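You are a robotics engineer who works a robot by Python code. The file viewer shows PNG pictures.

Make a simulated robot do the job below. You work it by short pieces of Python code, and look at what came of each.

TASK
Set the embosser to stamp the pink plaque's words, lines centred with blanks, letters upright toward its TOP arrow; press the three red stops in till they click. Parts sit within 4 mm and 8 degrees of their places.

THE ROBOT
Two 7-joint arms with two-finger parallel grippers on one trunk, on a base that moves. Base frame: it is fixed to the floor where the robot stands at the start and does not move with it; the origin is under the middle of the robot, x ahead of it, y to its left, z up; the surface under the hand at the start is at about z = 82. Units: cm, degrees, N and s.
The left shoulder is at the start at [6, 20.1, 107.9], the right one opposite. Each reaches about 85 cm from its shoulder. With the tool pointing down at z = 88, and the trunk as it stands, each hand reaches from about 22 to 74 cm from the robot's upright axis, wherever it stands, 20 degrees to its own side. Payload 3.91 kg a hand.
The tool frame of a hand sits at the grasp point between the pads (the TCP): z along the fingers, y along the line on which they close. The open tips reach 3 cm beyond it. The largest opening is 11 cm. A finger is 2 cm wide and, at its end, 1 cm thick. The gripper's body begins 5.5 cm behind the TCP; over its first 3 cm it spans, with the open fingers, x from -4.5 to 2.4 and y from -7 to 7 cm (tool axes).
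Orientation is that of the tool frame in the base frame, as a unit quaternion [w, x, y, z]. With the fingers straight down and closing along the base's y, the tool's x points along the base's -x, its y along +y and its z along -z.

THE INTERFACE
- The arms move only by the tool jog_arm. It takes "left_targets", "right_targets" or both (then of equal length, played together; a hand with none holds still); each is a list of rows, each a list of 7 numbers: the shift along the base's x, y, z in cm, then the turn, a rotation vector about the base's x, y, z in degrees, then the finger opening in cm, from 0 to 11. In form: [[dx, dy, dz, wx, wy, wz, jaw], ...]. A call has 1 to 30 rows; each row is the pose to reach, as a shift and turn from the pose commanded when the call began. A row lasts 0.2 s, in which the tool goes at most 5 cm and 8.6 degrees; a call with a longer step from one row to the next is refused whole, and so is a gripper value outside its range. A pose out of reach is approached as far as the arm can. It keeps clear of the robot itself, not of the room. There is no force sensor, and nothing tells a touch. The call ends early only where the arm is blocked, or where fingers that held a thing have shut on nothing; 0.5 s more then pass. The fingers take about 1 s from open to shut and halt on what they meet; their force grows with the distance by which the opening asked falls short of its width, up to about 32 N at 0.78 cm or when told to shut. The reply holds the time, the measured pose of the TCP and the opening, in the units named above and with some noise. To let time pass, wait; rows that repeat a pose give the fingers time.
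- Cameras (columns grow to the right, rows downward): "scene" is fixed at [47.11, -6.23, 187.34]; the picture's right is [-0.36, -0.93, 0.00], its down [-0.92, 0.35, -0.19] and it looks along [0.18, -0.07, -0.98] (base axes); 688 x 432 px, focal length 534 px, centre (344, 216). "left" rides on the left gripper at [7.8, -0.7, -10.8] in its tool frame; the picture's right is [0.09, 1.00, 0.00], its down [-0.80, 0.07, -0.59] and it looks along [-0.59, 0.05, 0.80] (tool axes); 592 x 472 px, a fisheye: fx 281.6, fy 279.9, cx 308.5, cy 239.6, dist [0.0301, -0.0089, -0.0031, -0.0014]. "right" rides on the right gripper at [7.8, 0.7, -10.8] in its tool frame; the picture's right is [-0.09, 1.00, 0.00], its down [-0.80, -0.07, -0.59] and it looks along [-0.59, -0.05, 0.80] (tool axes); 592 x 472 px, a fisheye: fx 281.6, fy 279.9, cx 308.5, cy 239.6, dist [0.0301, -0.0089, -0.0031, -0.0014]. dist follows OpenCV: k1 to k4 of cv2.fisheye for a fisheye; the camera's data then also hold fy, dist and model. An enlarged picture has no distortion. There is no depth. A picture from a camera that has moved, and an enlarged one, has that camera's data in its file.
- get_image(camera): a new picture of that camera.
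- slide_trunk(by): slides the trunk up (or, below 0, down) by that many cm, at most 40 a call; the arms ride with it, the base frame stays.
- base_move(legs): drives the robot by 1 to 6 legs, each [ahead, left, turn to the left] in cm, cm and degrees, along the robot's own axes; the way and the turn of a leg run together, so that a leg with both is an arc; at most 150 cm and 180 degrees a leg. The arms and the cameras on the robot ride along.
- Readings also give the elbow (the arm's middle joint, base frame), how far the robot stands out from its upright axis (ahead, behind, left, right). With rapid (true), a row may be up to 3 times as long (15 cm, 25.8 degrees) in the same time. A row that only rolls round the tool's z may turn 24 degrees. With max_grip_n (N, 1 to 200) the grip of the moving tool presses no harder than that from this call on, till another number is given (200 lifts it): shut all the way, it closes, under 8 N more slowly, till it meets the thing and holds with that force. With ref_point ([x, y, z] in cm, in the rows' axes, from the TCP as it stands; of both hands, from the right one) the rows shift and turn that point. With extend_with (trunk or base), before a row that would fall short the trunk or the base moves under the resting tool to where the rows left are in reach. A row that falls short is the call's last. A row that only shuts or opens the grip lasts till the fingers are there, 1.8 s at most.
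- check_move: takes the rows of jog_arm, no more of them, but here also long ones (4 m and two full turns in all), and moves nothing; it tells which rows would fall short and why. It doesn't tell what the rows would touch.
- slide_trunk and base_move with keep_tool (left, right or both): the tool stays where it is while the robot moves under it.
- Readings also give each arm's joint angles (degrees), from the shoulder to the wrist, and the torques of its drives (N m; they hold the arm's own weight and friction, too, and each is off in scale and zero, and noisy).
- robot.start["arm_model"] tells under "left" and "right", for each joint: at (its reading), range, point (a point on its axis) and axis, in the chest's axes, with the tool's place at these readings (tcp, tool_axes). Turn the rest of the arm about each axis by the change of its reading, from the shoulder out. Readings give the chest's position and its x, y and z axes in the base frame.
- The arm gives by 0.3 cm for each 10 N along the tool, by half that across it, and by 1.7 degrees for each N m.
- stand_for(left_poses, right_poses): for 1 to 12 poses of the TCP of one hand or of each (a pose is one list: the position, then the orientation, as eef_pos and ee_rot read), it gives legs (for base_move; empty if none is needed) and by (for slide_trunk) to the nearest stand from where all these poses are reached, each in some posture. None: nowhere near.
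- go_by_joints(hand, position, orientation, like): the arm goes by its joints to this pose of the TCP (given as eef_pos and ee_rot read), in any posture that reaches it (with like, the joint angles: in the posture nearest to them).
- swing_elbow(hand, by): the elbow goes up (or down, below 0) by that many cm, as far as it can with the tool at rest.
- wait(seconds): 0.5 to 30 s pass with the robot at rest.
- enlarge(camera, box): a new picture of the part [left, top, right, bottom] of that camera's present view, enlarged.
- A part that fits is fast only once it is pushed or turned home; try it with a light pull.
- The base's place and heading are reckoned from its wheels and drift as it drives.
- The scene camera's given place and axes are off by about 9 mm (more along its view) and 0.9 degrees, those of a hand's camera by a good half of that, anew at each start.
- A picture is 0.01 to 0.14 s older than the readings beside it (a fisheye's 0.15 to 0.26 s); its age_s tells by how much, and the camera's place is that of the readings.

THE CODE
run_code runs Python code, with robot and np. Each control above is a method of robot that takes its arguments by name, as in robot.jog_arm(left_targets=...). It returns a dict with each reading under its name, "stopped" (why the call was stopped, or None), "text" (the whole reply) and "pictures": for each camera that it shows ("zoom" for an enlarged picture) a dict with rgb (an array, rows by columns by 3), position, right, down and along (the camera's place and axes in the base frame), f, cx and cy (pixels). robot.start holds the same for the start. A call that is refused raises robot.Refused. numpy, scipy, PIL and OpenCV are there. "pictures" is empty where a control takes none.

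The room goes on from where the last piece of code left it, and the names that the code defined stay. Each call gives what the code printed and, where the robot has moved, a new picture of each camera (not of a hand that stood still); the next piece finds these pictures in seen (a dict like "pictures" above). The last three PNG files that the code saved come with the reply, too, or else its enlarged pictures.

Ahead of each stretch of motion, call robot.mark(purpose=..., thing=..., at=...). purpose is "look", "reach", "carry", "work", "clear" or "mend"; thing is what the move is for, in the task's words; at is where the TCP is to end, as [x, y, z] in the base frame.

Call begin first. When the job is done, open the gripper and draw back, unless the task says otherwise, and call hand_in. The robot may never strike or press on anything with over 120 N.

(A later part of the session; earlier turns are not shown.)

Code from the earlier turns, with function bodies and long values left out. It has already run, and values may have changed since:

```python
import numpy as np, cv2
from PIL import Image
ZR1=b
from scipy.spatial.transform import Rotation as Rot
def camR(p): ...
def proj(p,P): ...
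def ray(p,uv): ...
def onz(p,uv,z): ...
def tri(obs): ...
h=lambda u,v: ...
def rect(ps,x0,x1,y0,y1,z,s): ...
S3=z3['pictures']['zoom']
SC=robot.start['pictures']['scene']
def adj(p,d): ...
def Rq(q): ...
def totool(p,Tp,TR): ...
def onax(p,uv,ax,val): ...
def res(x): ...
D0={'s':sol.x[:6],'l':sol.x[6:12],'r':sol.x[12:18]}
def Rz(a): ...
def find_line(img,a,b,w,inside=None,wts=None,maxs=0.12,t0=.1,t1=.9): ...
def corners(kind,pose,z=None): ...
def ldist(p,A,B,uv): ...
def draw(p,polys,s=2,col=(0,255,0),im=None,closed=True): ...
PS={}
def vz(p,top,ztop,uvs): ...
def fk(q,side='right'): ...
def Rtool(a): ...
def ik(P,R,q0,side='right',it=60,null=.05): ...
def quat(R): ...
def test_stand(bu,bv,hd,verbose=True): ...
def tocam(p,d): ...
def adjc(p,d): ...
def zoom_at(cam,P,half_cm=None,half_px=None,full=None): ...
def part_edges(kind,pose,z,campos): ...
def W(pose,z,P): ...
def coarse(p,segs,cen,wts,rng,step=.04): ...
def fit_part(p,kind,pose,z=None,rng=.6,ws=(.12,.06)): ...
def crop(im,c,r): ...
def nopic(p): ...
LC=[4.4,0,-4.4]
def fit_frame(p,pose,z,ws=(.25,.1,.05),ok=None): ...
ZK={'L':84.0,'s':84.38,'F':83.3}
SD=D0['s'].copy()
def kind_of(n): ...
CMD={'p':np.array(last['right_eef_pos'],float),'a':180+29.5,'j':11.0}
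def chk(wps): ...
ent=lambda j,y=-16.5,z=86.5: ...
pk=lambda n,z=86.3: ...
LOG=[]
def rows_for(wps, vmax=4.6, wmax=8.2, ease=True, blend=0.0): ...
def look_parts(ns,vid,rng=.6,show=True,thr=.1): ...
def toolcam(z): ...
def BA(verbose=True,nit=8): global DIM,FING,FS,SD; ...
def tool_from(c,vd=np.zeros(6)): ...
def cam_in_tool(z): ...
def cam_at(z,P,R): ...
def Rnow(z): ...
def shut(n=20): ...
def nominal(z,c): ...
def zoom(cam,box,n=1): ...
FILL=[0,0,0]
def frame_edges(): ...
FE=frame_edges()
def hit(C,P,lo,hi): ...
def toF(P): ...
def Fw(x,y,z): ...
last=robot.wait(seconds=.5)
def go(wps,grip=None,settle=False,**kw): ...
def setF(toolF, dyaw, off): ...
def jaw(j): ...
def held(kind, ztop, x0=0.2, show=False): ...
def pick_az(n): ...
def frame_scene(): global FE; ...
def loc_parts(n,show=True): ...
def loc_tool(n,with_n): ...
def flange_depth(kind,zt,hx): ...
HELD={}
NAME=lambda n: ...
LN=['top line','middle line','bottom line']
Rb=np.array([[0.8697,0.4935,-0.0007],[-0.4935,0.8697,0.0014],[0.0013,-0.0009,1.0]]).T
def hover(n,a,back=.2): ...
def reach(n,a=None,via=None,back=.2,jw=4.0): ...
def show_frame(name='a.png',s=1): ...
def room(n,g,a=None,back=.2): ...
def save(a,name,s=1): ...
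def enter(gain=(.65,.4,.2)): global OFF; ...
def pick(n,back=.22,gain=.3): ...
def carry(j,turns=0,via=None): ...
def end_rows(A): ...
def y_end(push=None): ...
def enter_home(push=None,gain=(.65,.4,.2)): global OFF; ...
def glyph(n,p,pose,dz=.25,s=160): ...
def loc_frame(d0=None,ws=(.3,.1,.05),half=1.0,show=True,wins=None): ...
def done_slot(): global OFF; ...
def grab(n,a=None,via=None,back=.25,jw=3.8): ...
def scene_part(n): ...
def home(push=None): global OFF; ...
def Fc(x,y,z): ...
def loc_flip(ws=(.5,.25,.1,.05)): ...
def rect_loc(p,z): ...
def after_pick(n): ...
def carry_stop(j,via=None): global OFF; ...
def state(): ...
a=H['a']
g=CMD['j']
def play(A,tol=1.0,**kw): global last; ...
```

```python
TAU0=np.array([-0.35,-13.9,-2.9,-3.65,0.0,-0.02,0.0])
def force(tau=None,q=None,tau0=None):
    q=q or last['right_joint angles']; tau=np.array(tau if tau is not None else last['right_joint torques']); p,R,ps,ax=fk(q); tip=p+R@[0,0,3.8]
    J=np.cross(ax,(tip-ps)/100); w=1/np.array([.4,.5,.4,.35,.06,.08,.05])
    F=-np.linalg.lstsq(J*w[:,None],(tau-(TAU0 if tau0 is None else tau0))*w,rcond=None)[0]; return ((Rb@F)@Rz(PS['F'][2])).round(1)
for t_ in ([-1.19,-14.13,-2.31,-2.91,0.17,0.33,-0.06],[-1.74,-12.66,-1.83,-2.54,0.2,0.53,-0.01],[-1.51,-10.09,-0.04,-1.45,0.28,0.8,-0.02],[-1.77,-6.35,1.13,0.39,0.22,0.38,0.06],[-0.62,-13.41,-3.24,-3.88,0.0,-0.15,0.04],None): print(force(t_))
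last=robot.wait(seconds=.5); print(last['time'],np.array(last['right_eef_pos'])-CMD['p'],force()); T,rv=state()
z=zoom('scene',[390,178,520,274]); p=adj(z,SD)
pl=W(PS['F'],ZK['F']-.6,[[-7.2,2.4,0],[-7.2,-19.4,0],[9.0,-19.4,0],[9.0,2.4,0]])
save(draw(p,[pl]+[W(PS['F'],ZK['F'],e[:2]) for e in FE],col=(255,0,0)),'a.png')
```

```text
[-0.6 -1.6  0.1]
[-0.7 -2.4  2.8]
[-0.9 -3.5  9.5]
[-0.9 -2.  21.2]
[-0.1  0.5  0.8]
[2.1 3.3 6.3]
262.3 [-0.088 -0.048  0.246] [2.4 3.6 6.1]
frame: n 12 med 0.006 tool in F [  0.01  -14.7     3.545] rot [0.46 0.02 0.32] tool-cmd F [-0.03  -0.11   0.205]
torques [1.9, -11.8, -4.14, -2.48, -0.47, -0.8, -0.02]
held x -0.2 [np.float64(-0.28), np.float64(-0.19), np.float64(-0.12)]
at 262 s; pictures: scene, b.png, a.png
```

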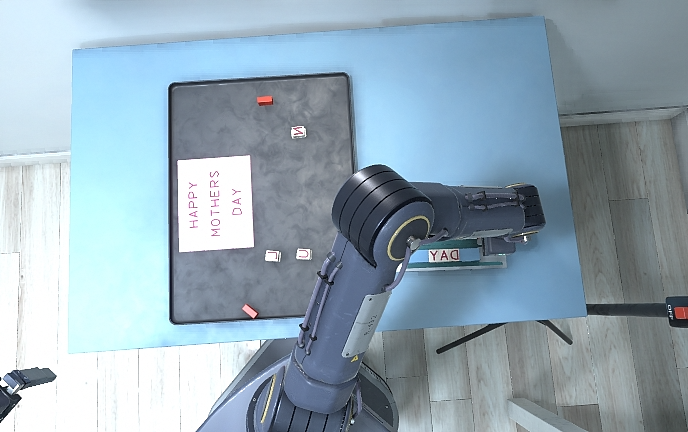

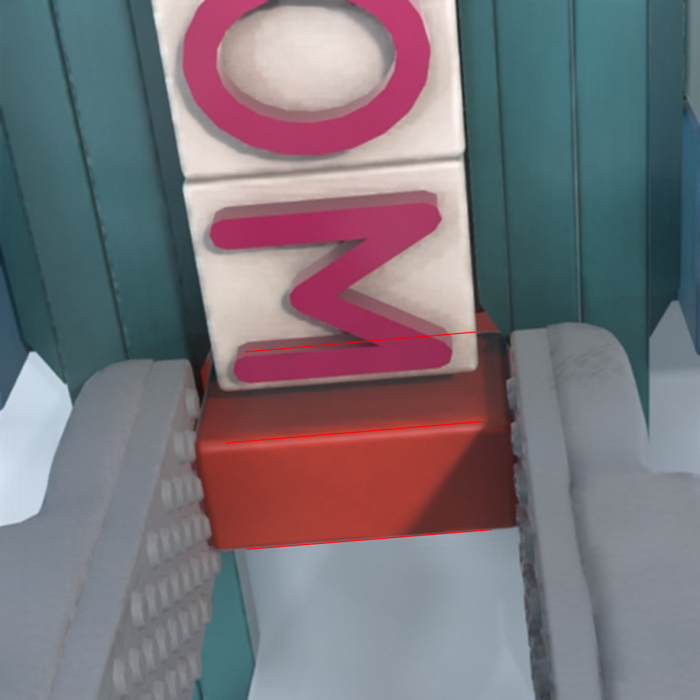

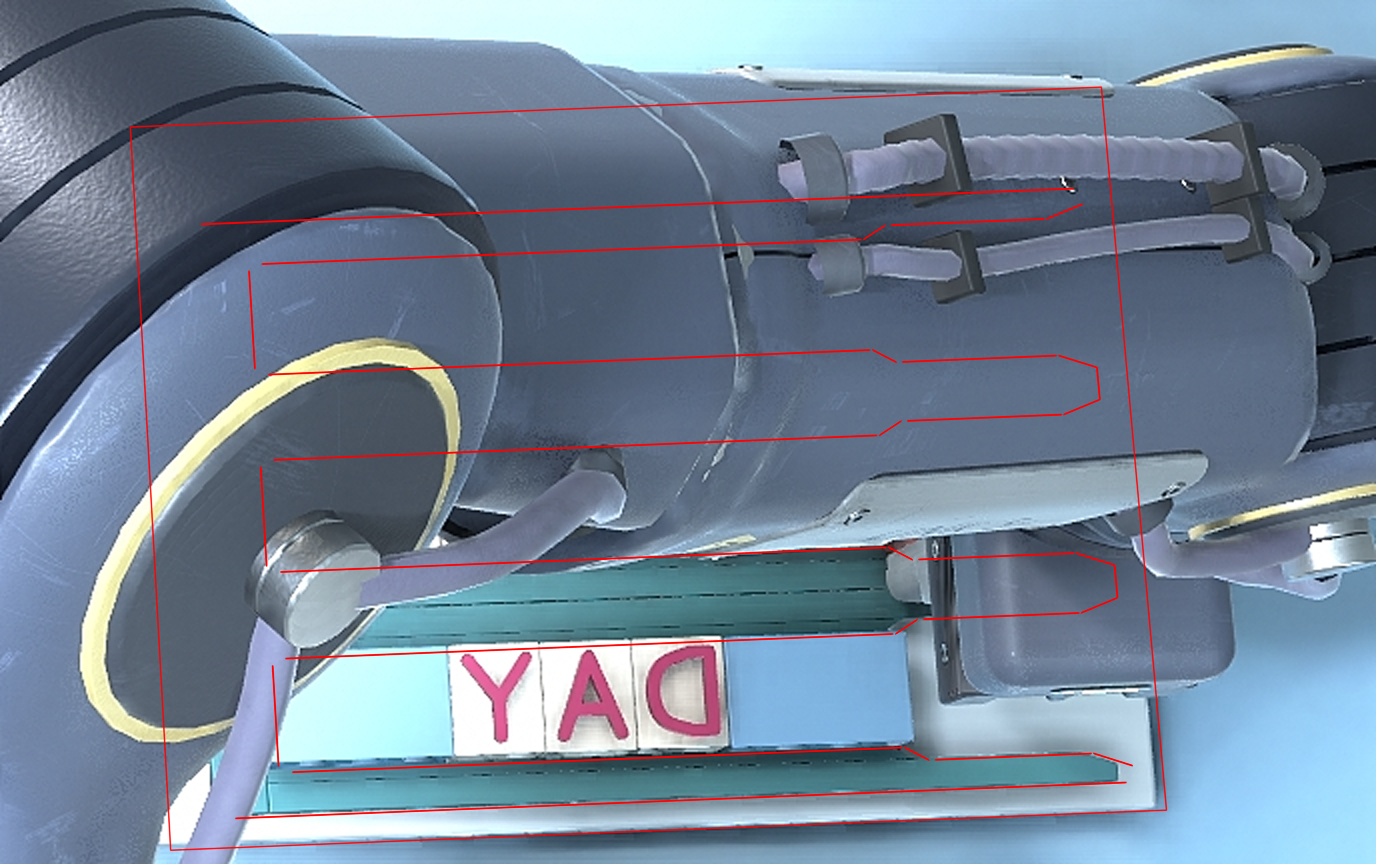

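```python
import glob,os
fs=sorted(glob.glob('*scene*.png'),key=os.path.getmtime)[-9:]; print(fs)
ref=None
for f_ in fs:
    im=cv2.cvtColor(np.array(Image.open(f_).convert('RGB')),cv2.COLOR_RGB2GRAY).astype(np.float32)[251:273,425:485]
    if ref is None: ref=im
    w_=np.eye(2,3,dtype=np.float32)
    try: c_,w_=cv2.findTransformECC(ref,im,w_,cv2.MOTION_TRANSLATION); print(f_,(w_[:,2]*.198).round(3),round(c_,3))
    except Exception as e: print(f_,'-'); ref=im
    if c_<.7: ref=im
```

```text
[]
at 262 s; pictures: none, as the robot has not moved
```

```python
PS['F'][:2]+=(Rz(PS['F'][2])@[0,.27,0])[:2]
OFF=np.array([-.08,.03,.04]); print(toF(CMD['p']),toF(Fc(0,-14.66,3.55)))
play([np.r_[Fc(0,-14.66,z_),a,g] for z_ in (3.1,2.8,2.7,2.7,3.0,3.3,3.5,3.6,3.63,3.63)],tol=1.5); print(force()); T,rv=state()
```

```text
[[  0.04 -14.86   3.34]] [[  0.08 -14.69   3.51]]
t 264.4 cmd [ 51.44 -34.66  86.78] 71.2 err [-0.18 -0.18 -0.  ] [ 0.2 -0.   0.1] gap 2.9 q [ 64  33 -49  97  42  46   9]
[ 2.4 -0.   0.1]
frame: n 12 med 0.006 tool in F [  0.009 -14.688   3.544] rot [0.26 0.03 0.3 ] tool-cmd F [-0.071  0.002 -0.046]
torques [0.89, -13.84, -3.67, -2.23, -0.37, 0.06, -0.04]
held x -0.2 [np.float64(-0.28), np.float64(-0.19), np.float64(-0.12)]
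at 264 s; pictures: scene, b.png
```

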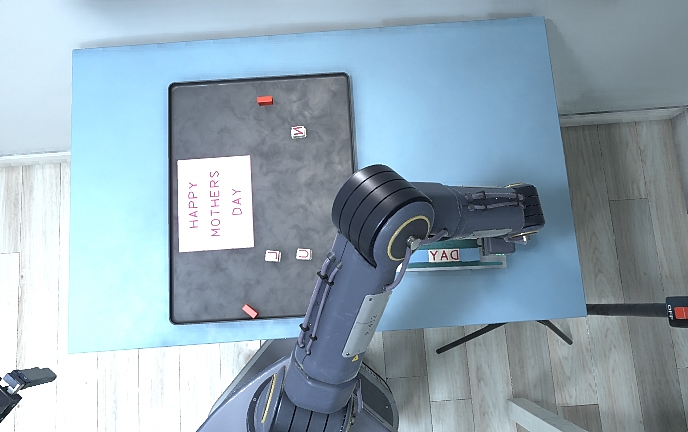

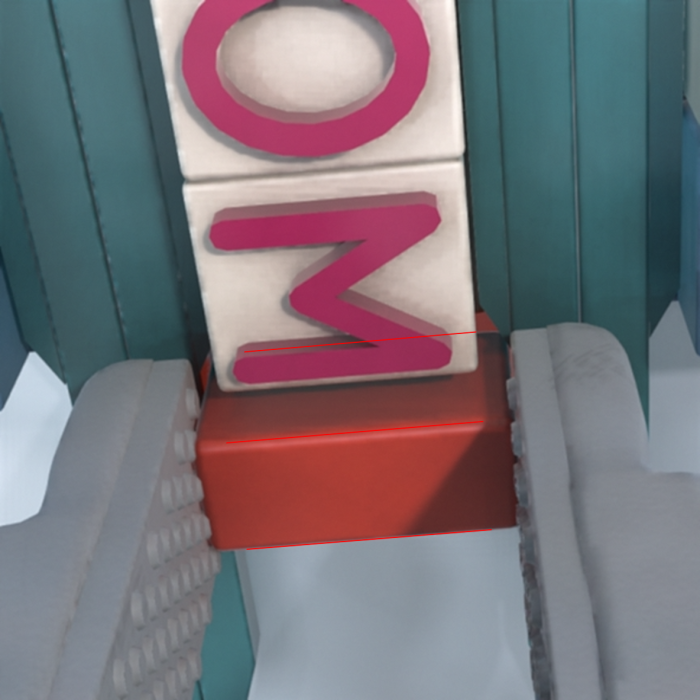

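```python
play([np.r_[Fc(.1,-14.66,z_),a,g] for z_ in (3.69,3.73,3.73)]); print(force()); T,rv=state()
```

```text
t 265.1 cmd [ 51.54 -34.7   86.88] 71.2 err [-0.3  -0.04  0.06] [ 0.1  0.3 -0. ] gap 2.9 q [ 64  33 -49  97  41  47   9]
[-0.2 -0.2 -0.4]
frame: n 13 med 0.005 tool in F [  0.002 -14.681   3.706] rot [0.22 0.22 0.31] tool-cmd F [-0.178  0.009  0.016]
torques [-0.59, -13.58, -3.11, -4.0, 0.03, 0.05, 0.03]
held x -0.19 [np.float64(-0.23), np.float64(-0.19), np.float64(-0.16)]
at 265 s; pictures: scene, b.png
```

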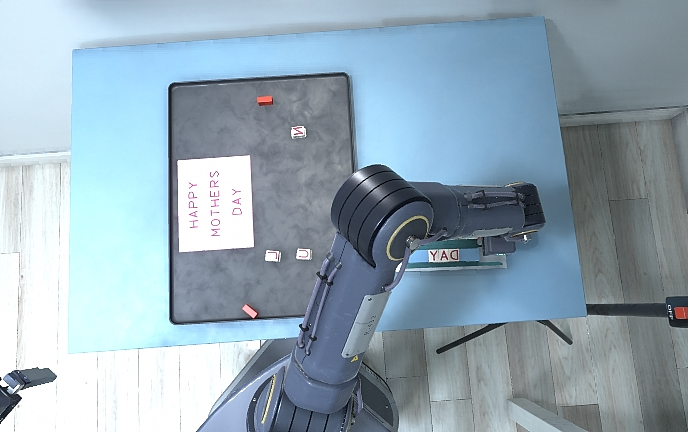

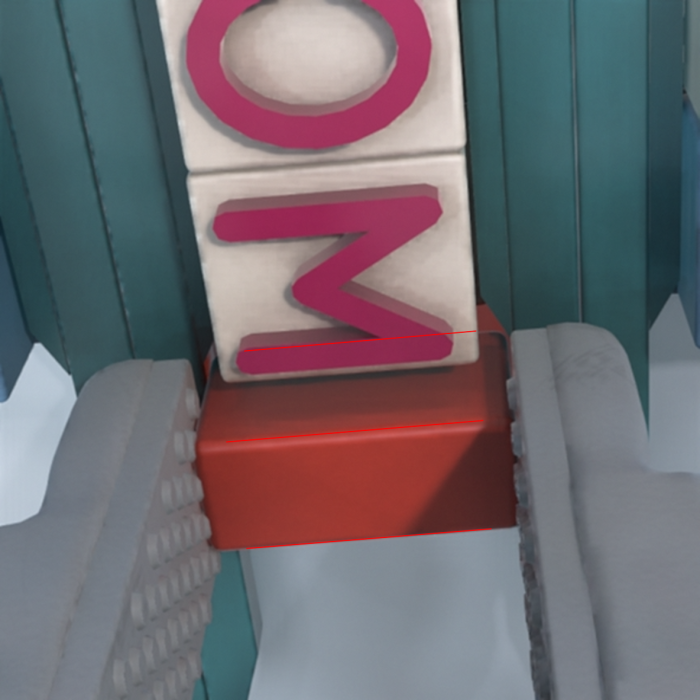

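```python
import io,contextlib
OFF=np.array([-.17,.01,.02])
def probe(x,y,z,n=3,tol=2.0):
    with contextlib.redirect_stdout(io.StringIO()):
        play([np.r_[Fc(x,y,z),CMD['a'],CMD['j']]]*n,tol=tol)
        P,rv,pp=loc_frame(d0=Rz(PS['F'][2])@OFF+[0,0,max(0,LOG[-1][1][2]-.1)],half=.8,ws=(.3,.1,.05),show=False)
    print(last['time'],'aim',(x,y,z),'tool',toF(P)[0],'rot',rv.round(2),'F',force(),'read z',round(last['right_eef_pos'][2]-ZK['F'],2)); return toF(P)[0]
for z_ in (4.07,3.85,3.75,3.67,3.59,3.51,3.43,3.33): probe(0,-14.75,z_)
```

```text
265.8 aim (0, -14.75, 4.07) tool [  0.042 -14.694   4.057] rot [0.22 0.17 0.36] F [ 0.1 -0.1 -0.4] read z 4.18
266.5 aim (0, -14.75, 3.85) tool [  0.047 -14.685   3.997] rot [0.2  0.21 0.38] F [-0.9  0.   0.4] read z 4.01
267.2 aim (0, -14.75, 3.75) tool [  0.047 -14.687   3.776] rot [0.2  0.19 0.39] F [-0.8  0.1  0.6] read z 3.84
267.9 aim (0, -14.75, 3.67) tool [  0.053 -14.688   3.758] rot [0.19 0.23 0.37] F [-0.4  0.1  0.6] read z 3.86
268.6 aim (0, -14.75, 3.59) tool [  0.052 -14.712   3.65 ] rot [0.2  0.22 0.38] F [-0.4 -0.1  1.5] read z 3.83
269.3 aim (0, -14.75, 3.51) tool [  0.054 -14.704   3.639] rot [0.22 0.23 0.38] F [-0.7  0.2  2.4] read z 3.82
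270.0 aim (0, -14.75, 3.43) tool [  0.02  -14.682   3.547] rot [0.27 0.19 0.35] F [-2.5  1.   2.8] read z 3.56
270.7 aim (0, -14.75, 3.33) tool [  0.019 -14.676   3.547] rot [0.24 0.17 0.34] F [-2.4  1.3  6.6] read z 3.56
at 271 s; pictures: scene, 773_zoom.png, 774_zoom.png, 775_zoom.png
```

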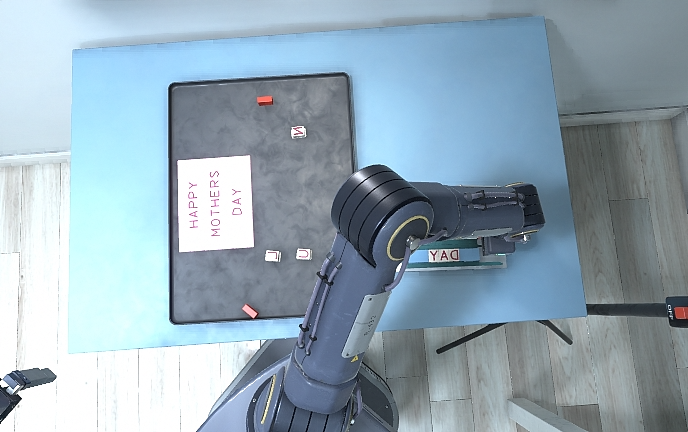

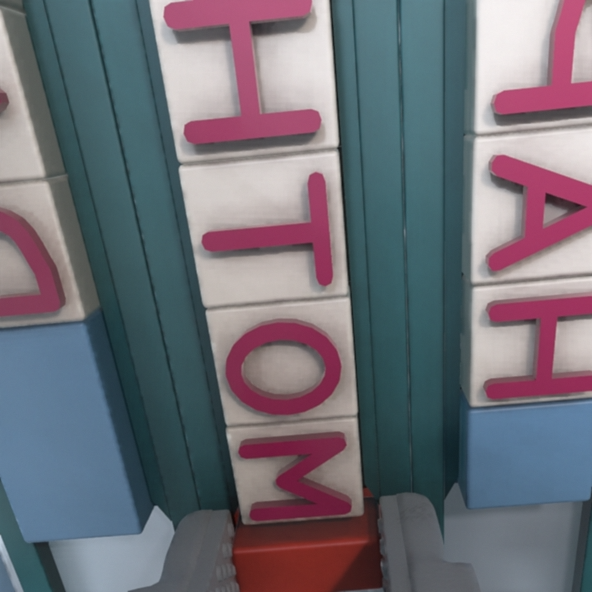

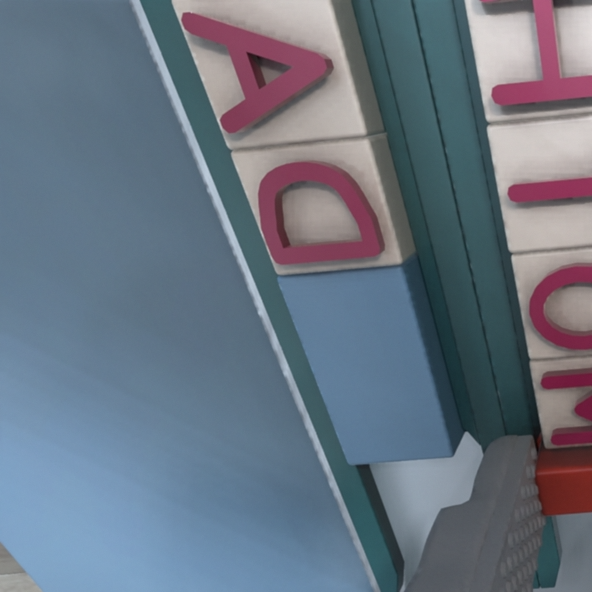

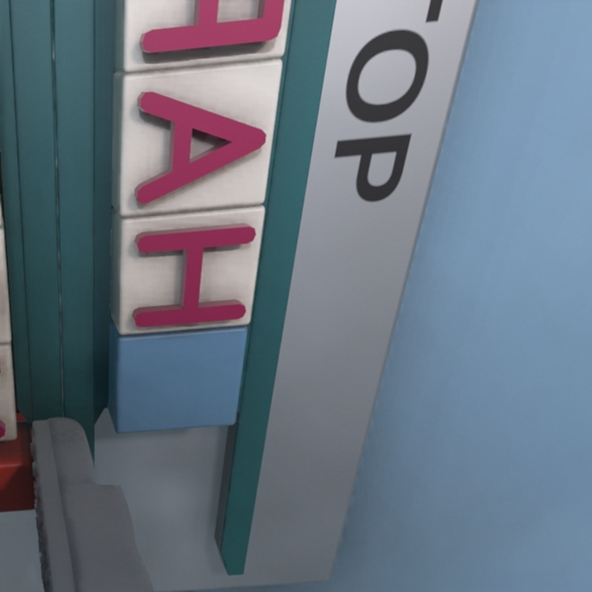

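```python
for z_ in (3.55,3.6,3.64,3.68):
    T=probe(-.06,-14.72,z_)
    if T[2]>3.61 or force()[2]<-2.8: break
```

```text
271.8 aim (-0.06, -14.72, 3.55) tool [  0.014 -14.684   3.546] rot [0.25 0.1  0.36] F [-0.8  0.1 -0.4] read z 3.56
272.5 aim (-0.06, -14.72, 3.6) tool [  0.014 -14.681   3.547] rot [0.23 0.1  0.36] F [-0.7 -0.1 -3.3] read z 3.56
at 273 s; pictures: scene, 782_zoom.png, 783_zoom.png, 784_zoom.png
```

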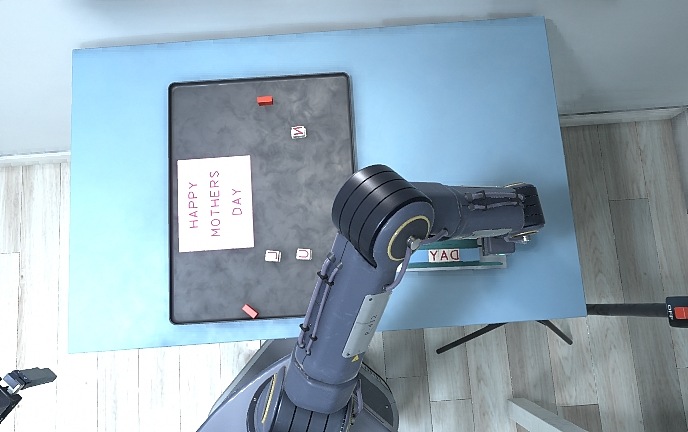

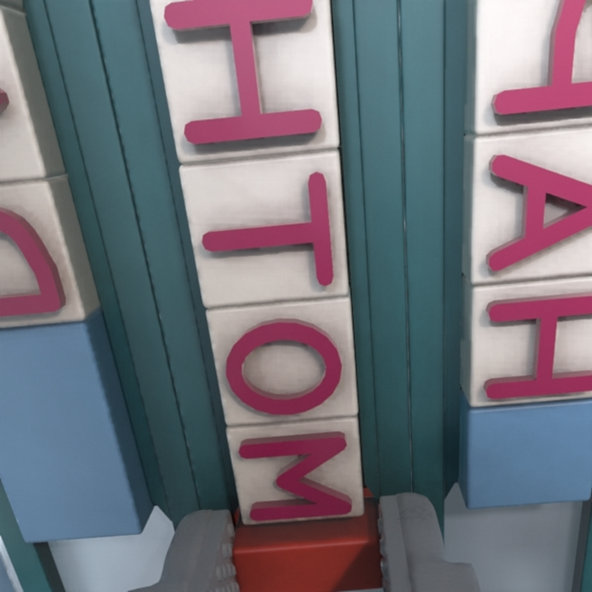

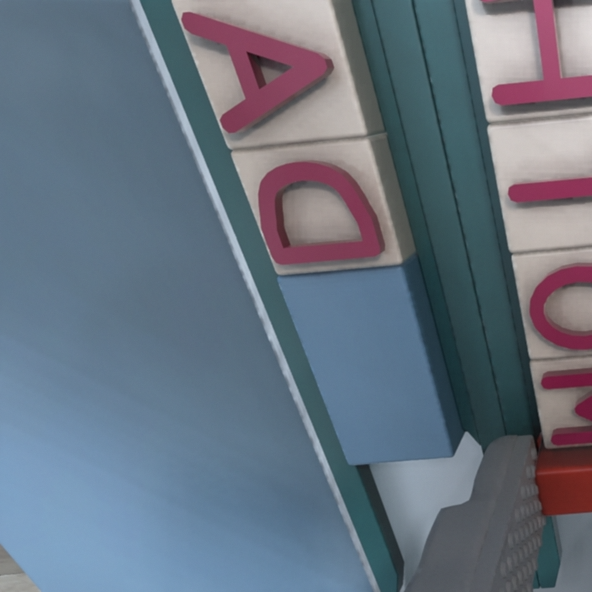

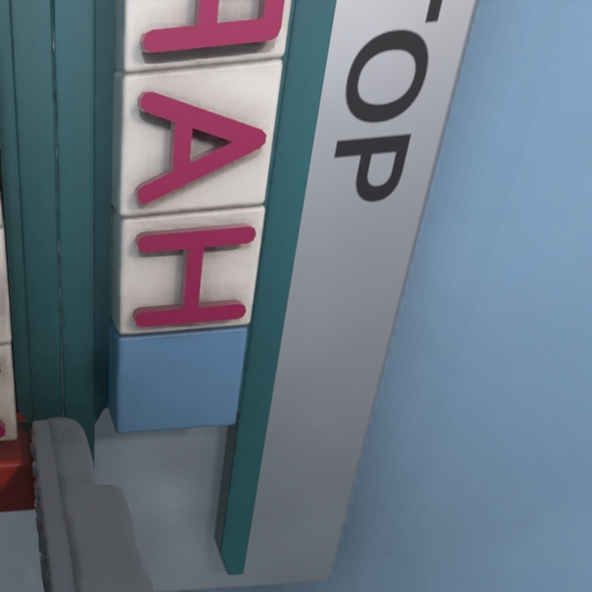

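```python
def stop_edges(j):
    P,rv,pp=loc_frame(d0=Rz(PS['F'][2])@OFF,half=.8,ws=(.3,.1,.05),show=False)
    z=zoom('right',[240,150,350,260]); p=dict(pp[0]); p.update({k:z[k] for k in ('rgb','f','cx','cy')}); out=[]
    for y in (-14.22,-15.4):
        a_,b_=proj(p,[Fw(LC[j]-1.2,y,1.2),Fw(LC[j]+1.2,y,1.2)]); r=find_line(p['rgb'],a_,b_,12,maxs=.02); out.append(toF(onz(p,r[0],ZK['F']+1.2))[:,1])
    print('stop top edges at seated height',out); save(z['rgb'],'c.png')
robot.mark(purpose='clear',thing='red stop of the middle line',at=[float(v) for v in CMD['p']+[0,0,4]])
play([np.r_[Fc(-.08,-14.72,3.52),a,g],np.r_[Fc(-.08,-14.72,3.52),a,3.6]]); FILL[1]=15.4; stop_edges(1)
ZT=2.7; TOFF=np.array([-.04,.12,.03])
v=([57,-3,90.5],96); t_=chk([(CMD['p']+[0,0,3.6],73),v,(hover('s3',120.7,0),120.7),(pk('s3',86.7),120.7),(pk('s3',91),118),v,(Fc(-4.4,-19,7.5),71.2)]); assert 'every row' in t_, t_
reach('s3',a=120,via=[56.5,-3],back=0,jw=4.0); frame_scene(); show_frame()
```

```text
t 273.5 cmd [ 51.44 -34.71  86.69] 71.2 err [-0.2   0.11  0.14] [0.2 0.1 0.1] gap 3.6 q [ 64  33 -49  97  41  46   9]
frame: n 13 med 0.004 tool in F [  0.045 -14.578   3.59 ] rot [0.25 0.15 0.36] tool-cmd F [-0.045  0.152  0.09 ]
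stop top edges at seated height [array([-14.318, -14.325]), array([-15.465, -15.456])]
t 277.5 cmd [53.42 12.99 90.3 ] 120.7 err [-0.22 -0.04  0.08] [ 0.  -0.2  0.1] gap 4.02 q [-51  25 -61 146   5  18  77]
scene frame [ 0.073 -0.006 -0.172] from home [-0.129  1.661 -1.95 ] 31 0.015
at 277 s; pictures: scene, right, c.png, a.png
```

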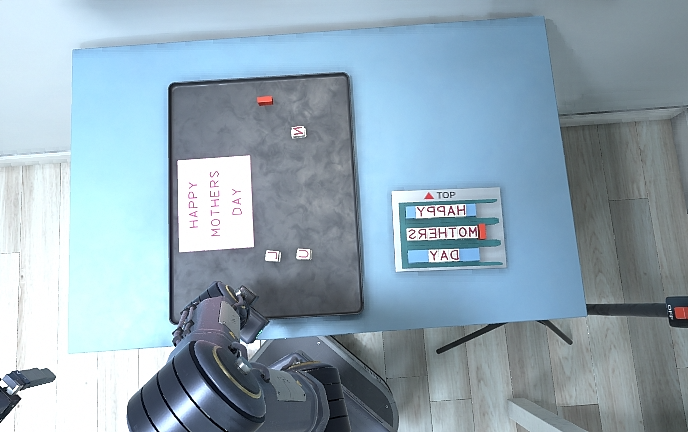

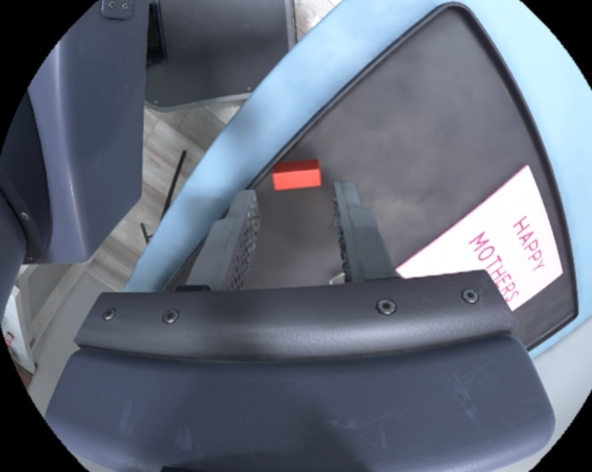

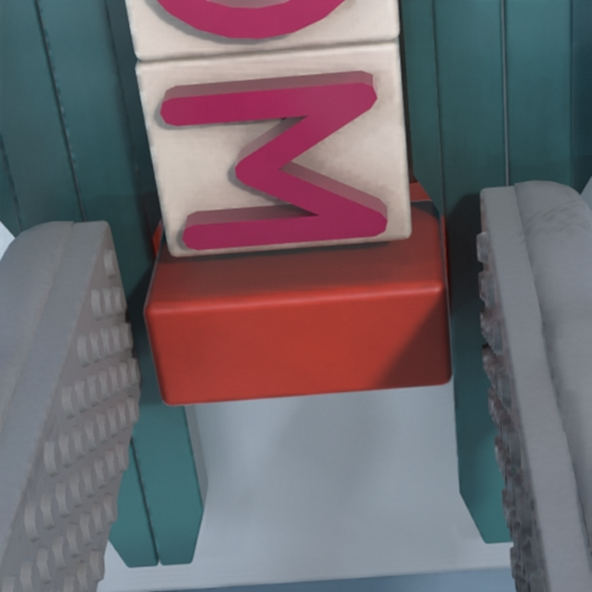

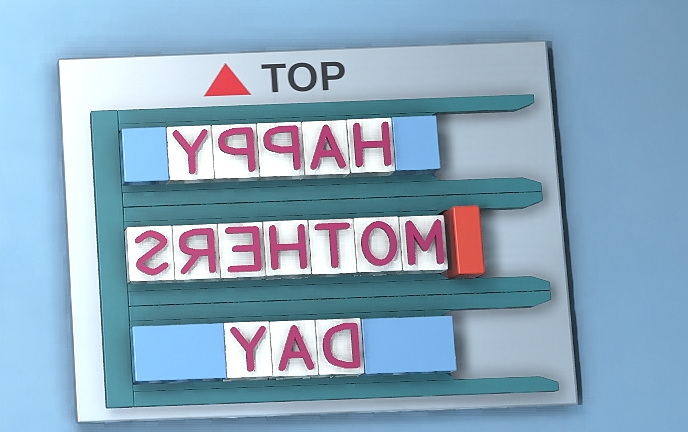

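```python
r1=adj(ZR1,D0['r']); s3_=adj(S3,D0['s'])
L1=find_line(r1['rgb'],np.array(h(1100,640)),np.array(h(620,1110)),15,np.array(h(1150,1150)),(0,.3,.7))[0]
L2=find_line(s3_['rgb'],np.array([28.,380]),np.array([27.,250]),6,np.array([0,300.]),(0,.3,.7))[0]
for r_ in (.0,.15):
    A_=[];b_=[]; Q2=onz(s3_,L2,83.5); dv=Q2[1]-Q2[0]; nv=np.cross([0,0,1],dv); nv/=np.linalg.norm(nv)
    for p_,L_ in ((r1,L1),(s3_,L2)):
        Q=onz(p_,L_,83.5).mean(0); t_=(Q-p_['position'])@nv/(p_['position'][2]-83.5); A_.append([1,t_]); b_.append(Q@nv-r_*np.hypot(1,t_))
    vc,dz=np.linalg.solve(A_,b_); print(r_,'rim top below stop top',84.38-(83.5+dz+r_),A_)
P,p,sd=loc_tool('s3',True); save(draw(p,[corners('s',PS['s3'])]),'a.png')
```

```text
0.0 rim top below stop top 0.8393091848143968 [[1, np.float64(1.4016070624683876)], [1, np.float64(0.33837780339238915)]]
0.15 rim top below stop top 0.783278724284969 [[1, np.float64(1.4016070624683876)], [1, np.float64(0.33837780339238915)]]
parts ['s3'] 4 med 0.005 tool-cmd [-0.085  0.237 -0.08 ] sdz 0.09
at 277 s; pictures: a.png
```

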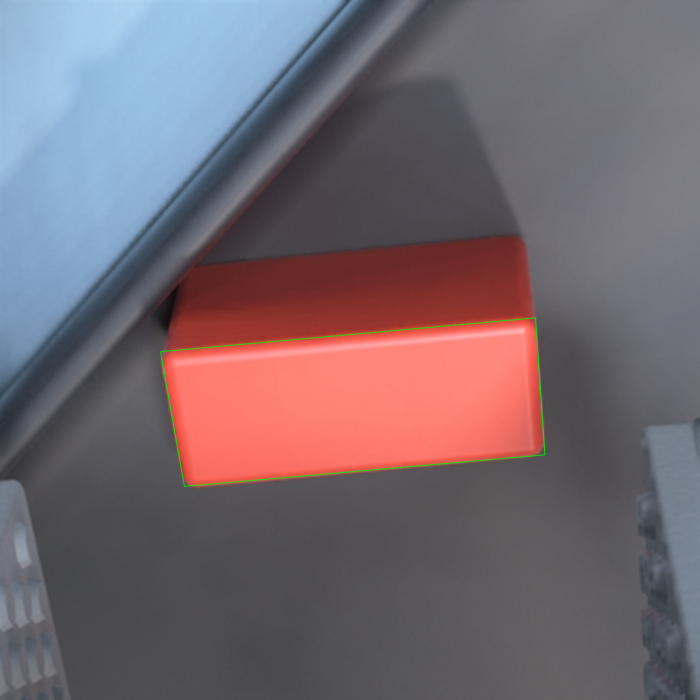

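```python
ZT=2.63; TOFF=np.array([-.06,.18,-.02]); pick('s3',back=0,gain=.3)
def state():
    P,rv,pp=loc_frame(d0=Rz(PS['F'][2])@OFF+[0,0,max(0,LOG[-1][1][2]-.15)],half=.8,ws=(.5,.25,.1,.05),show=False); print('torques',last['right_joint torques'])
    held('s',HELD['zt'],x0=HELD['hx'],show=True); return toF(P)[0],rv
def carry_stop(j,via=None):
    global OFF,TAU0
    H=HELD; zg=H['zt']+1.29; y0=-18.65-.6-H['hx']; a=PS['F'][2]+90.0; H.update(j=j,a=a,zg=zg); g=CMD['j']
    robot.mark(purpose='carry',thing='red stop to the end of the '+LN[j],at=[float(v) for v in Fc(LC[j],-14.88-H['hx'],zg)])
    da=a-CMD['a']; up=CMD['p']+[0,0,4.4]; end=Fc(LC[j],y0,7.9)
    w=[(up,CMD['a']+np.clip(da*.08,-4,4),g)]+([(np.r_[via,end[2]],CMD['a']+da/2,g)] if via is not None else [])+[(end,a-np.clip(da*.03,-2,2),g),(Fc(LC[j],y0,zg+.7),a,g)]
    A=rows_for(w,blend=1.8); play(np.vstack([A,np.r_[Fc(LC[j],y0,zg+.33),a,g],np.r_[Fc(LC[j],y0,zg+.27),a,g]]))
    P,rv,pp=loc_frame(d0=Rz(PS['F'][2])@OFF,half=.8,ws=(.5,.25,.1,.05),show=False); o=(P-CMD['p'])@Rz(PS['F'][2])
    hx=held('s',H['zt'],x0=H['hx'],show=True)
    assert abs(hx-H['hx'])<.08 and np.abs(o-OFF)[:2].max()<.45 and abs(rv[2])<1 and LOG[-1][1][2]<.4
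    d=o-OFF; d[2]=np.clip(d[2],-.15,.15); OFF=OFF+d*[.7,.4,.2]; a-=.6*rv[2]; H['a']=a
    A=rows_for([(Fc(LC[j],y0+.5,zg+.27),a,g),(Fc(LC[j],-15.2-hx,zg+.27),a,g)],vmax=1.6)
    play(np.vstack([A,np.r_[Fc(LC[j],-14.93-hx,zg+.27),a,g],np.r_[Fc(LC[j],-14.9-hx,zg+.27),a,g]]))
    TAU0=np.array(last['right_joint torques'])
    return state()
OFF=np.array([-.06,.03,.05]); T,rv=carry_stop(2,via=[56.5,-4])
```

```text
parts ['s3'] 4 med 0.005 tool-cmd [-0.085  0.237 -0.08 ] sdz 0.09
s3 [-0.    -0.001  0.298] 0.008
t 279.5 cmd [53.45 12.91 86.69] 120.7 err [-0.28  0.01 -0.  ] [ 0.  -0.2 -0. ] gap 2.9 q [-33  31 -44 146  10   8  72]
parts [] 0 med 0.0 tool-cmd [-0.  0. -0.] sdz 0.12
held x 0.06 [np.float64(0.01), np.float64(0.06), np.float64(0.04)]
zt 2.67 2.64
t 284.0 cmd [ 45.77 -37.6   87.34] 70.9 err [-0.09 -0.16  0.13] [ 0.1 -0.1  0.1] gap 2.9 q [ -34  -38 -123   94  -38   47   60]
frame: n 26 med 0.006 tool in F [ -4.33  -19.314   4.228] rot [0.18 0.04 0.05] tool-cmd F [0.01  0.026 0.078]
held x 0.04 [np.float64(-0.04), np.float64(0.07), np.float64(0.03)]
t 285.7 cmd [ 47.16 -33.46  87.34] 70.9 err [-0.15 -0.03  0.02] [ 0.  -0.3  0.1] gap 2.9 q [ -33  -33 -122  103  -38   42   65]
frame: n 13 med 0.002 tool in F [ -4.383 -14.891   4.149] rot [ 0.18 -0.03 -0.09] tool-cmd F [0.006 0.077 0.005]
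torques [2.67, 11.89, 2.72, -2.67, 0.08, 0.22, -0.04]
held x 0.06 [np.float64(0.01), np.float64(0.06), np.float64(0.04)]
at 286 s; pictures: scene, right, b.png
```

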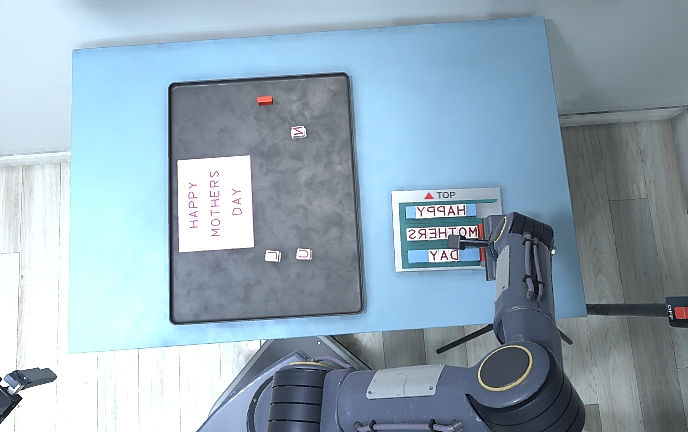

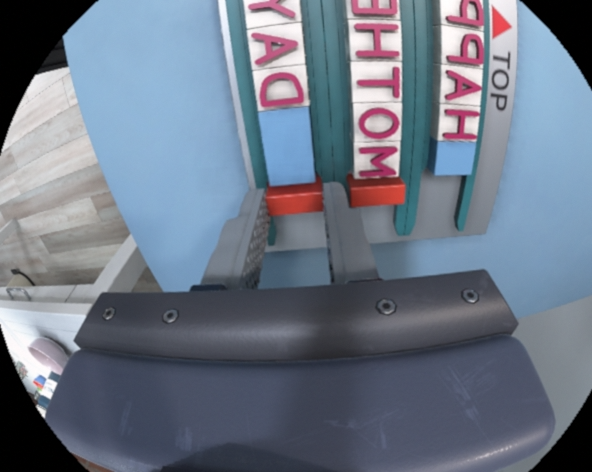

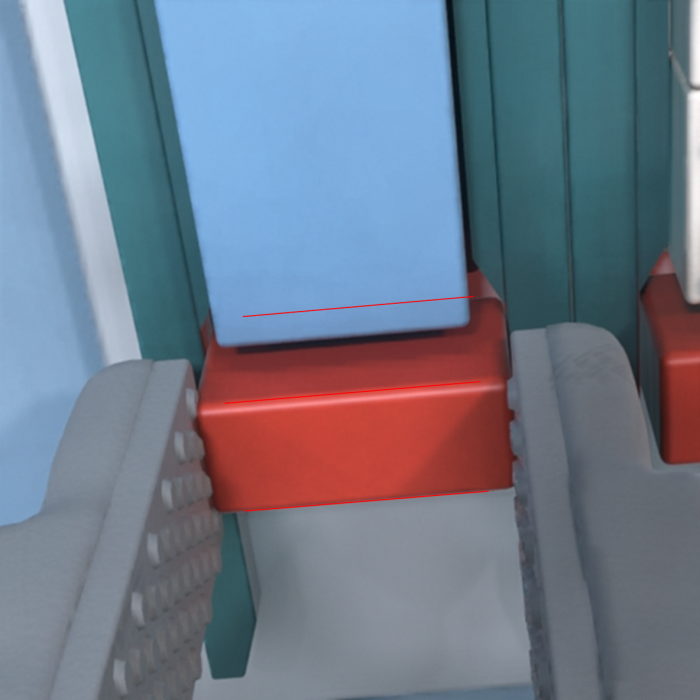

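```python
print('elbow',last['right_elbow'])
rs=robot.start['pictures']['right']; rs=adj(rs,D0['r'])
zs=np.arange(80,135,1.); Q=np.array([onz(adj(SC,D0['s']),[(670,313)],z_)[0] for z_ in zs]); e=np.linalg.norm(proj(rs,Q)-[20,136],axis=1); print('OFF label',Q[e.argmin()],e.min())
H=HELD; a=H['a']; g=CMD['j']; OFF=np.array([.0,.08,.01]); ys=-14.88-.05
robot.mark(purpose='work',thing='red stop of the bottom line, pressed in till it clicks',at=[float(v) for v in Fc(-4.4,ys,3.85)])
T0=probe(-4.39,ys,3.9); T1=probe(-4.39,ys,3.55)
```

```text
elbow [31.59, -18.68, 130.98]
OFF label [ 28.822 -49.796 107.   ] 2.7042895468623227
286.4 aim (-4.39, -14.930000000000001, 3.9) tool [ -4.434 -14.882   4.058] rot [ 0.15 -0.01 -0.06] F [-0.1  2.   2. ] read z 4.02
287.0 aim (-4.39, -14.930000000000001, 3.55) tool [ -4.405 -14.872   3.975] rot [ 0.06 -0.05 -0.06] F [-0.9  2.3 10.4] read z 4.01
at 287 s; pictures: scene, 814_zoom.png, 816_zoom.png, 817_zoom.png
```

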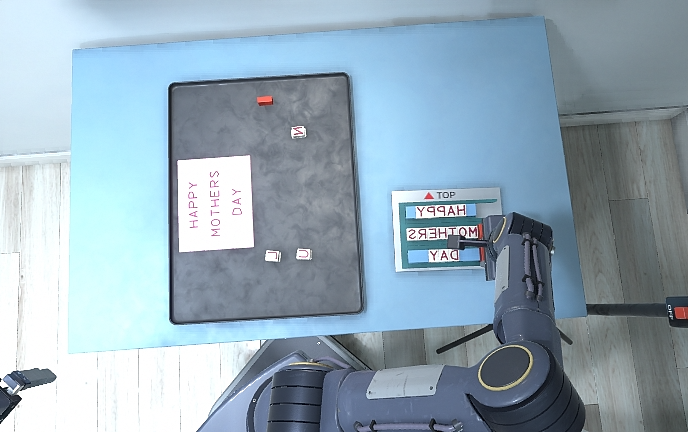

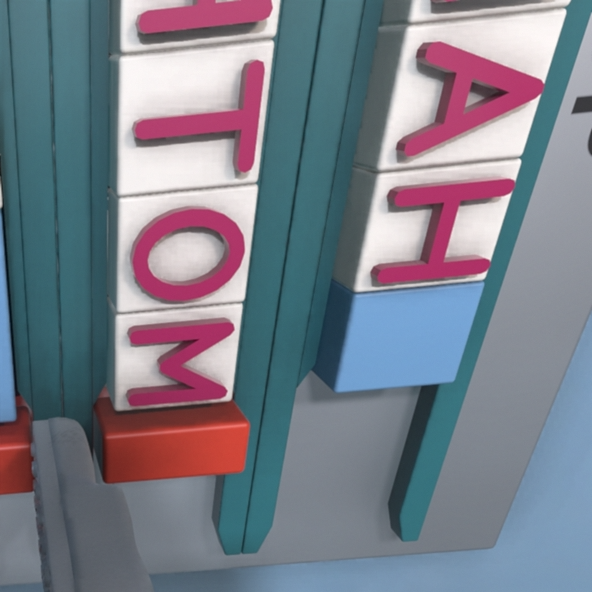

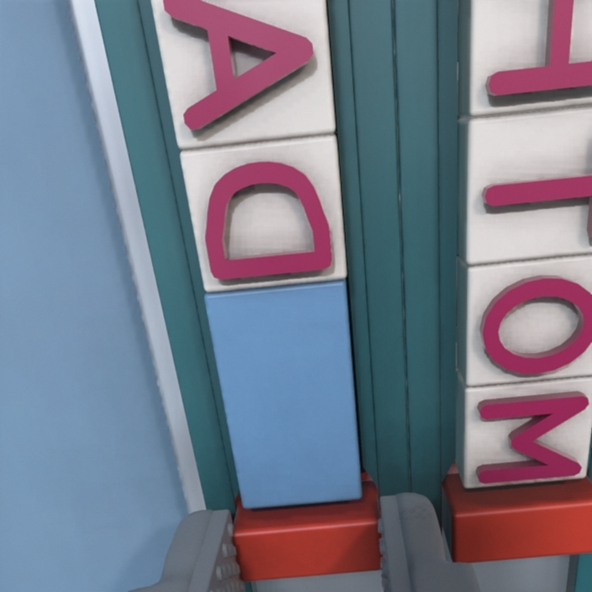

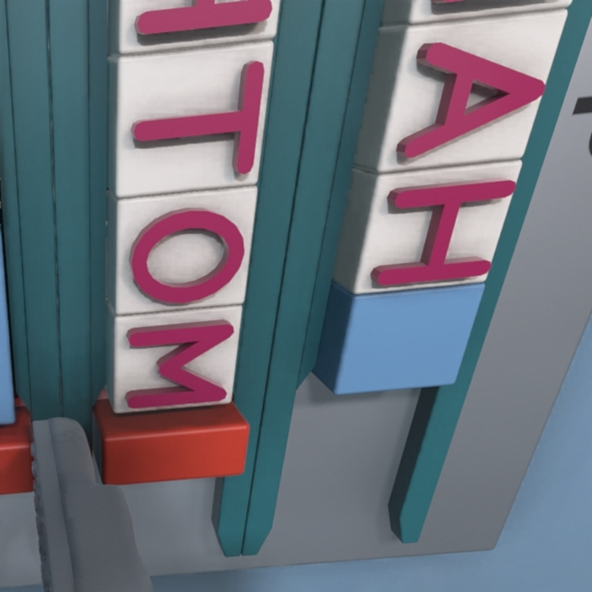

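```python
for z_ in (4.0,4.05,4.09):
    T=probe(-4.42,-14.92,z_,n=4 if z_==4.0 else 3)
    if T[2]>T1[2]+.06 or force()[2]<-1.8: break
save(zoom('right',[240,150,420,260])['rgb'],'a.png')
```

```text
288.0 aim (-4.42, -14.92, 4.0) tool [ -4.407 -14.865   3.988] rot [ 0.1  -0.11 -0.25] F [1.  1.3 0.9] read z 4.17
288.6 aim (-4.42, -14.92, 4.05) tool [ -4.439 -14.895   4.139] rot [ 0.13 -0.02 -0.1 ] F [0.4 1.3 0.5] read z 4.18
at 289 s; pictures: scene, a.png
```

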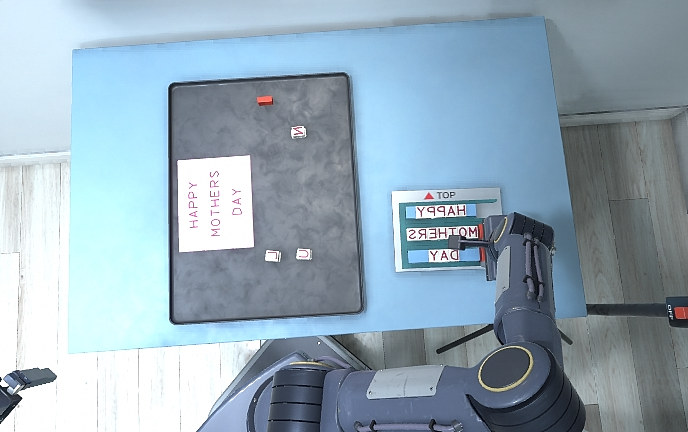

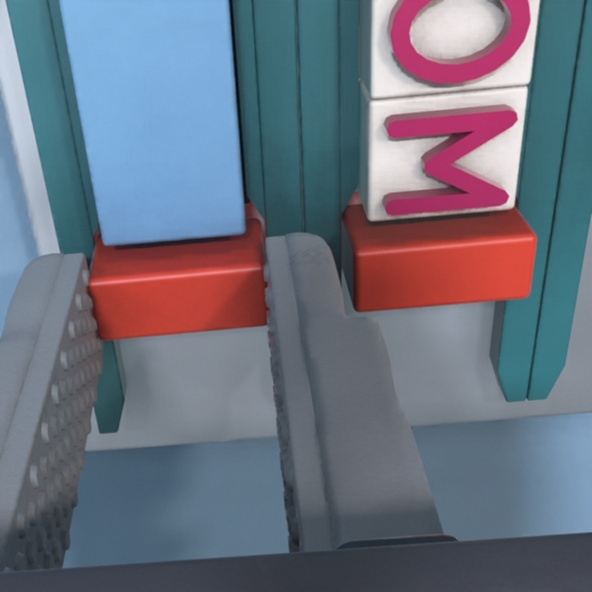

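```python
t1=np.array(last['right_joint torques']); OFF=np.array([-.02,.1,.08])
probe(-4.41,-14.88,4.48); TAU0=(t1+np.array(last['right_joint torques']))/2
def ramp(x,y,zs):
    with contextlib.redirect_stdout(io.StringIO()):
        play([np.r_[Fc(x,y,z),CMD['a'],CMD['j']] for z in zs],tol=2)
        P,rv,pp=loc_frame(d0=Rz(PS['F'][2])@OFF+[0,0,max(0,LOG[-1][1][2]-.1)],half=.8,ws=(.3,.1,.05),show=False)
    print(last['time'],'aim',(x,y,zs[-1]),'tool',toF(P)[0],'rot',rv.round(2),'F',force(),'read z',round(last['right_eef_pos'][2]-ZK['F'],2)); return toF(P)[0]
T1=ramp(-4.41,-14.88,[4.2,3.95,3.75,3.7,3.7])
T=ramp(-4.41,-14.87,[3.8,3.88,3.93,3.95,3.95]); z_=3.95
while force()[2]>-1.5 and T[2]<T1[2]+.05 and z_<4.04:
    z_+=.04; T=probe(-4.41,-14.87,z_)
```

```text
289.3 aim (-4.41, -14.88, 4.48) tool [ -4.43  -14.865   4.443] rot [ 0.12 -0.02 -0.04] F [-0.4  0.5  0.8] read z 4.52
290.4 aim (-4.41, -14.88, 3.7) tool [ -4.405 -14.869   3.974] rot [ 0.11 -0.09 -0.03] F [-0.5  0.5  6.7] read z 4.08
291.5 aim (-4.41, -14.87, 3.95) tool [ -4.411 -14.864   3.981] rot [ 0.11 -0.14 -0.04] F [1.5 0.7 0.9] read z 4.08
292.2 aim (-4.41, -14.87, 3.99) tool [ -4.412 -14.865   3.982] rot [ 0.11 -0.15 -0.03] F [ 2.   0.2 -0.2] read z 4.08
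292.9 aim (-4.41, -14.87, 4.03) tool [ -4.409 -14.854   3.994] rot [ 0.08 -0.09 -0.05] F [ 2.   0.3 -0.1] read z 4.08
293.8 aim (-4.41, -14.87, 4.07) tool [ -4.426 -14.9     4.126] rot [0.11 0.01 0.  ] F [-0.8 -0.4  1.6] read z 4.08
at 294 s; pictures: scene, 841_zoom.png, 843_zoom.png, 844_zoom.png
```

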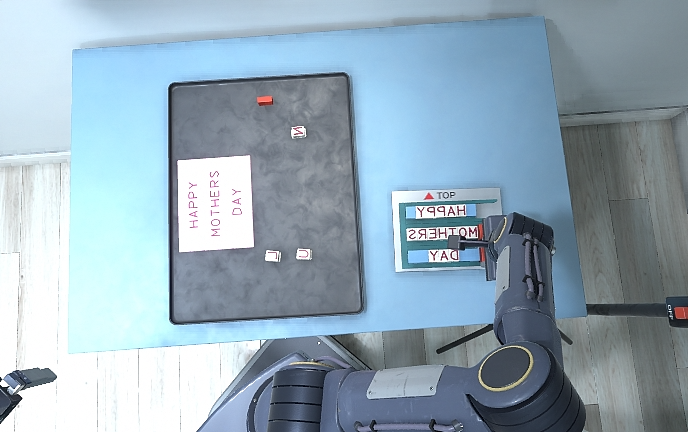

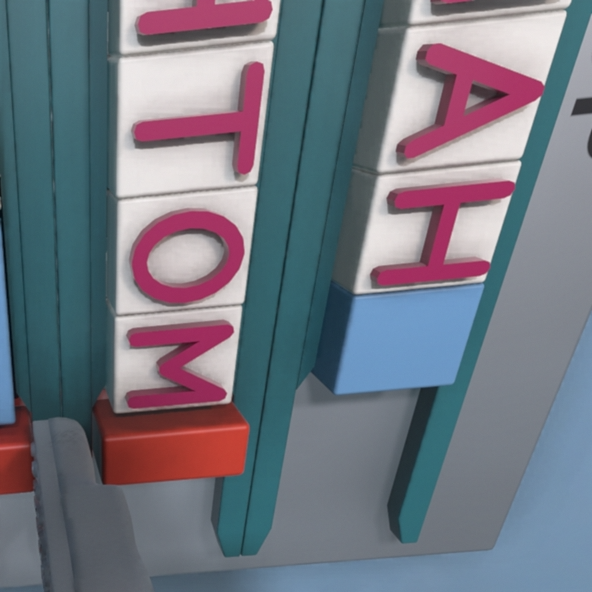

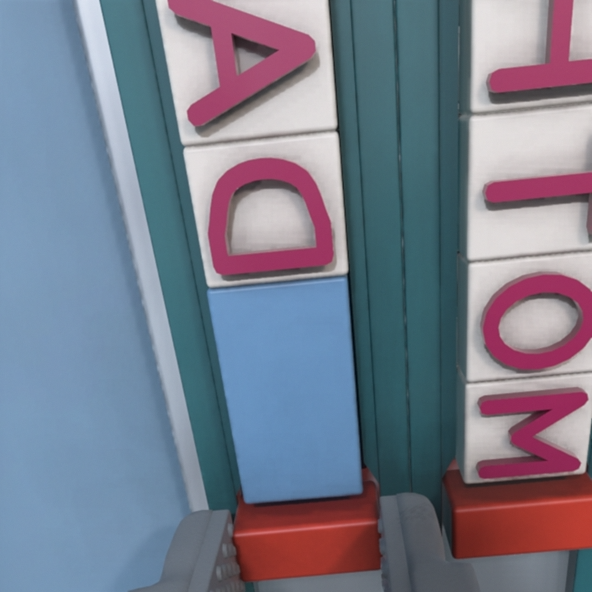

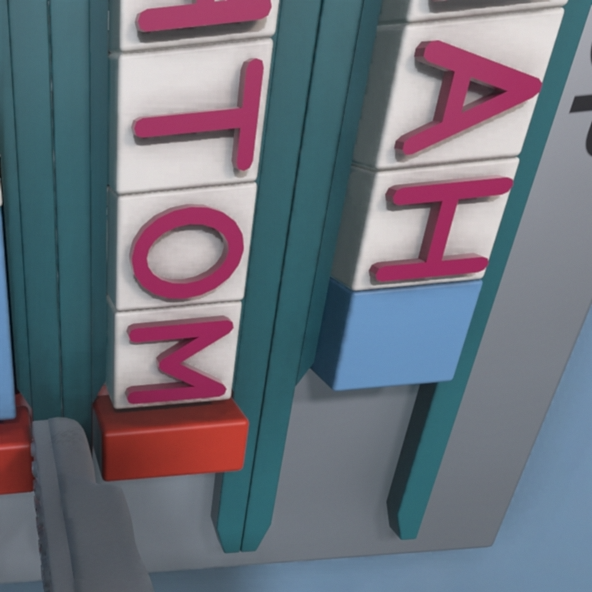

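```python
T1=ramp(-4.39,-14.86,[4.48,4.48,4.2,3.95,3.72,3.62,3.62])
T=ramp(-4.38,-14.86,[3.72,3.82,3.9,3.95,3.98,3.98])
assert abs(T[2]-3.98)<.03
robot.mark(purpose='clear',thing='red stop of the bottom line',at=[float(v) for v in CMD['p']+[0,0,4]])
play([np.r_[Fc(-4.42,-14.86,3.88),a,g],np.r_[Fc(-4.42,-14.86,3.88),a,3.35]]); FILL[2]=15.4; stop_edges(2)
for a_ in (164.3,-15.7): print(chk([(CMD['p']+[0,0,3.5],71),(pk('s1',91),a_),(pk('s1'),a_),(pk('s1',91),a_),(Fc(4.4,-19,7.5),71),(Fc(4.4,-15,3.5),71)]))
```

```text
295.3 aim (-4.39, -14.86, 3.62) tool [ -4.4   -14.861   3.973] rot [ 0.04 -0.02  0.06] F [-0.8 -1.2  6.3] read z 4.04
296.6 aim (-4.38, -14.86, 3.98) tool [ -4.404 -14.864   3.978] rot [ 0.14 -0.04  0.05] F [-0.5  0.9 -0.2] read z 4.04
t 297.5 cmd [ 47.15 -33.44  86.99] 70.9 err [-0.21  0.01  0.13] [-0.  -0.2  0.1] gap 3.41 q [ -34  -34 -122  103  -38   42   65]
frame: n 12 med 0.003 tool in F [ -4.737 -14.818   3.925] rot [ 0.15 -0.   -0.42] tool-cmd F [-0.337  0.142  0.125]
stop top edges at seated height [array([-14.341, -14.324]), array([-15.477, -15.459])]
every row is in reach
right hand would fall short: row 2, 3, 4, 5 (row 2: joint 3, 7 at its end (1 is at the shoulder); short by 16.1 cm and 26.0 degrees; another posture of the arm reaches the last pose; with extend_with the robot looks for a place from which the rows are in reach)
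at 298 s; pictures: scene, right, c.png
```

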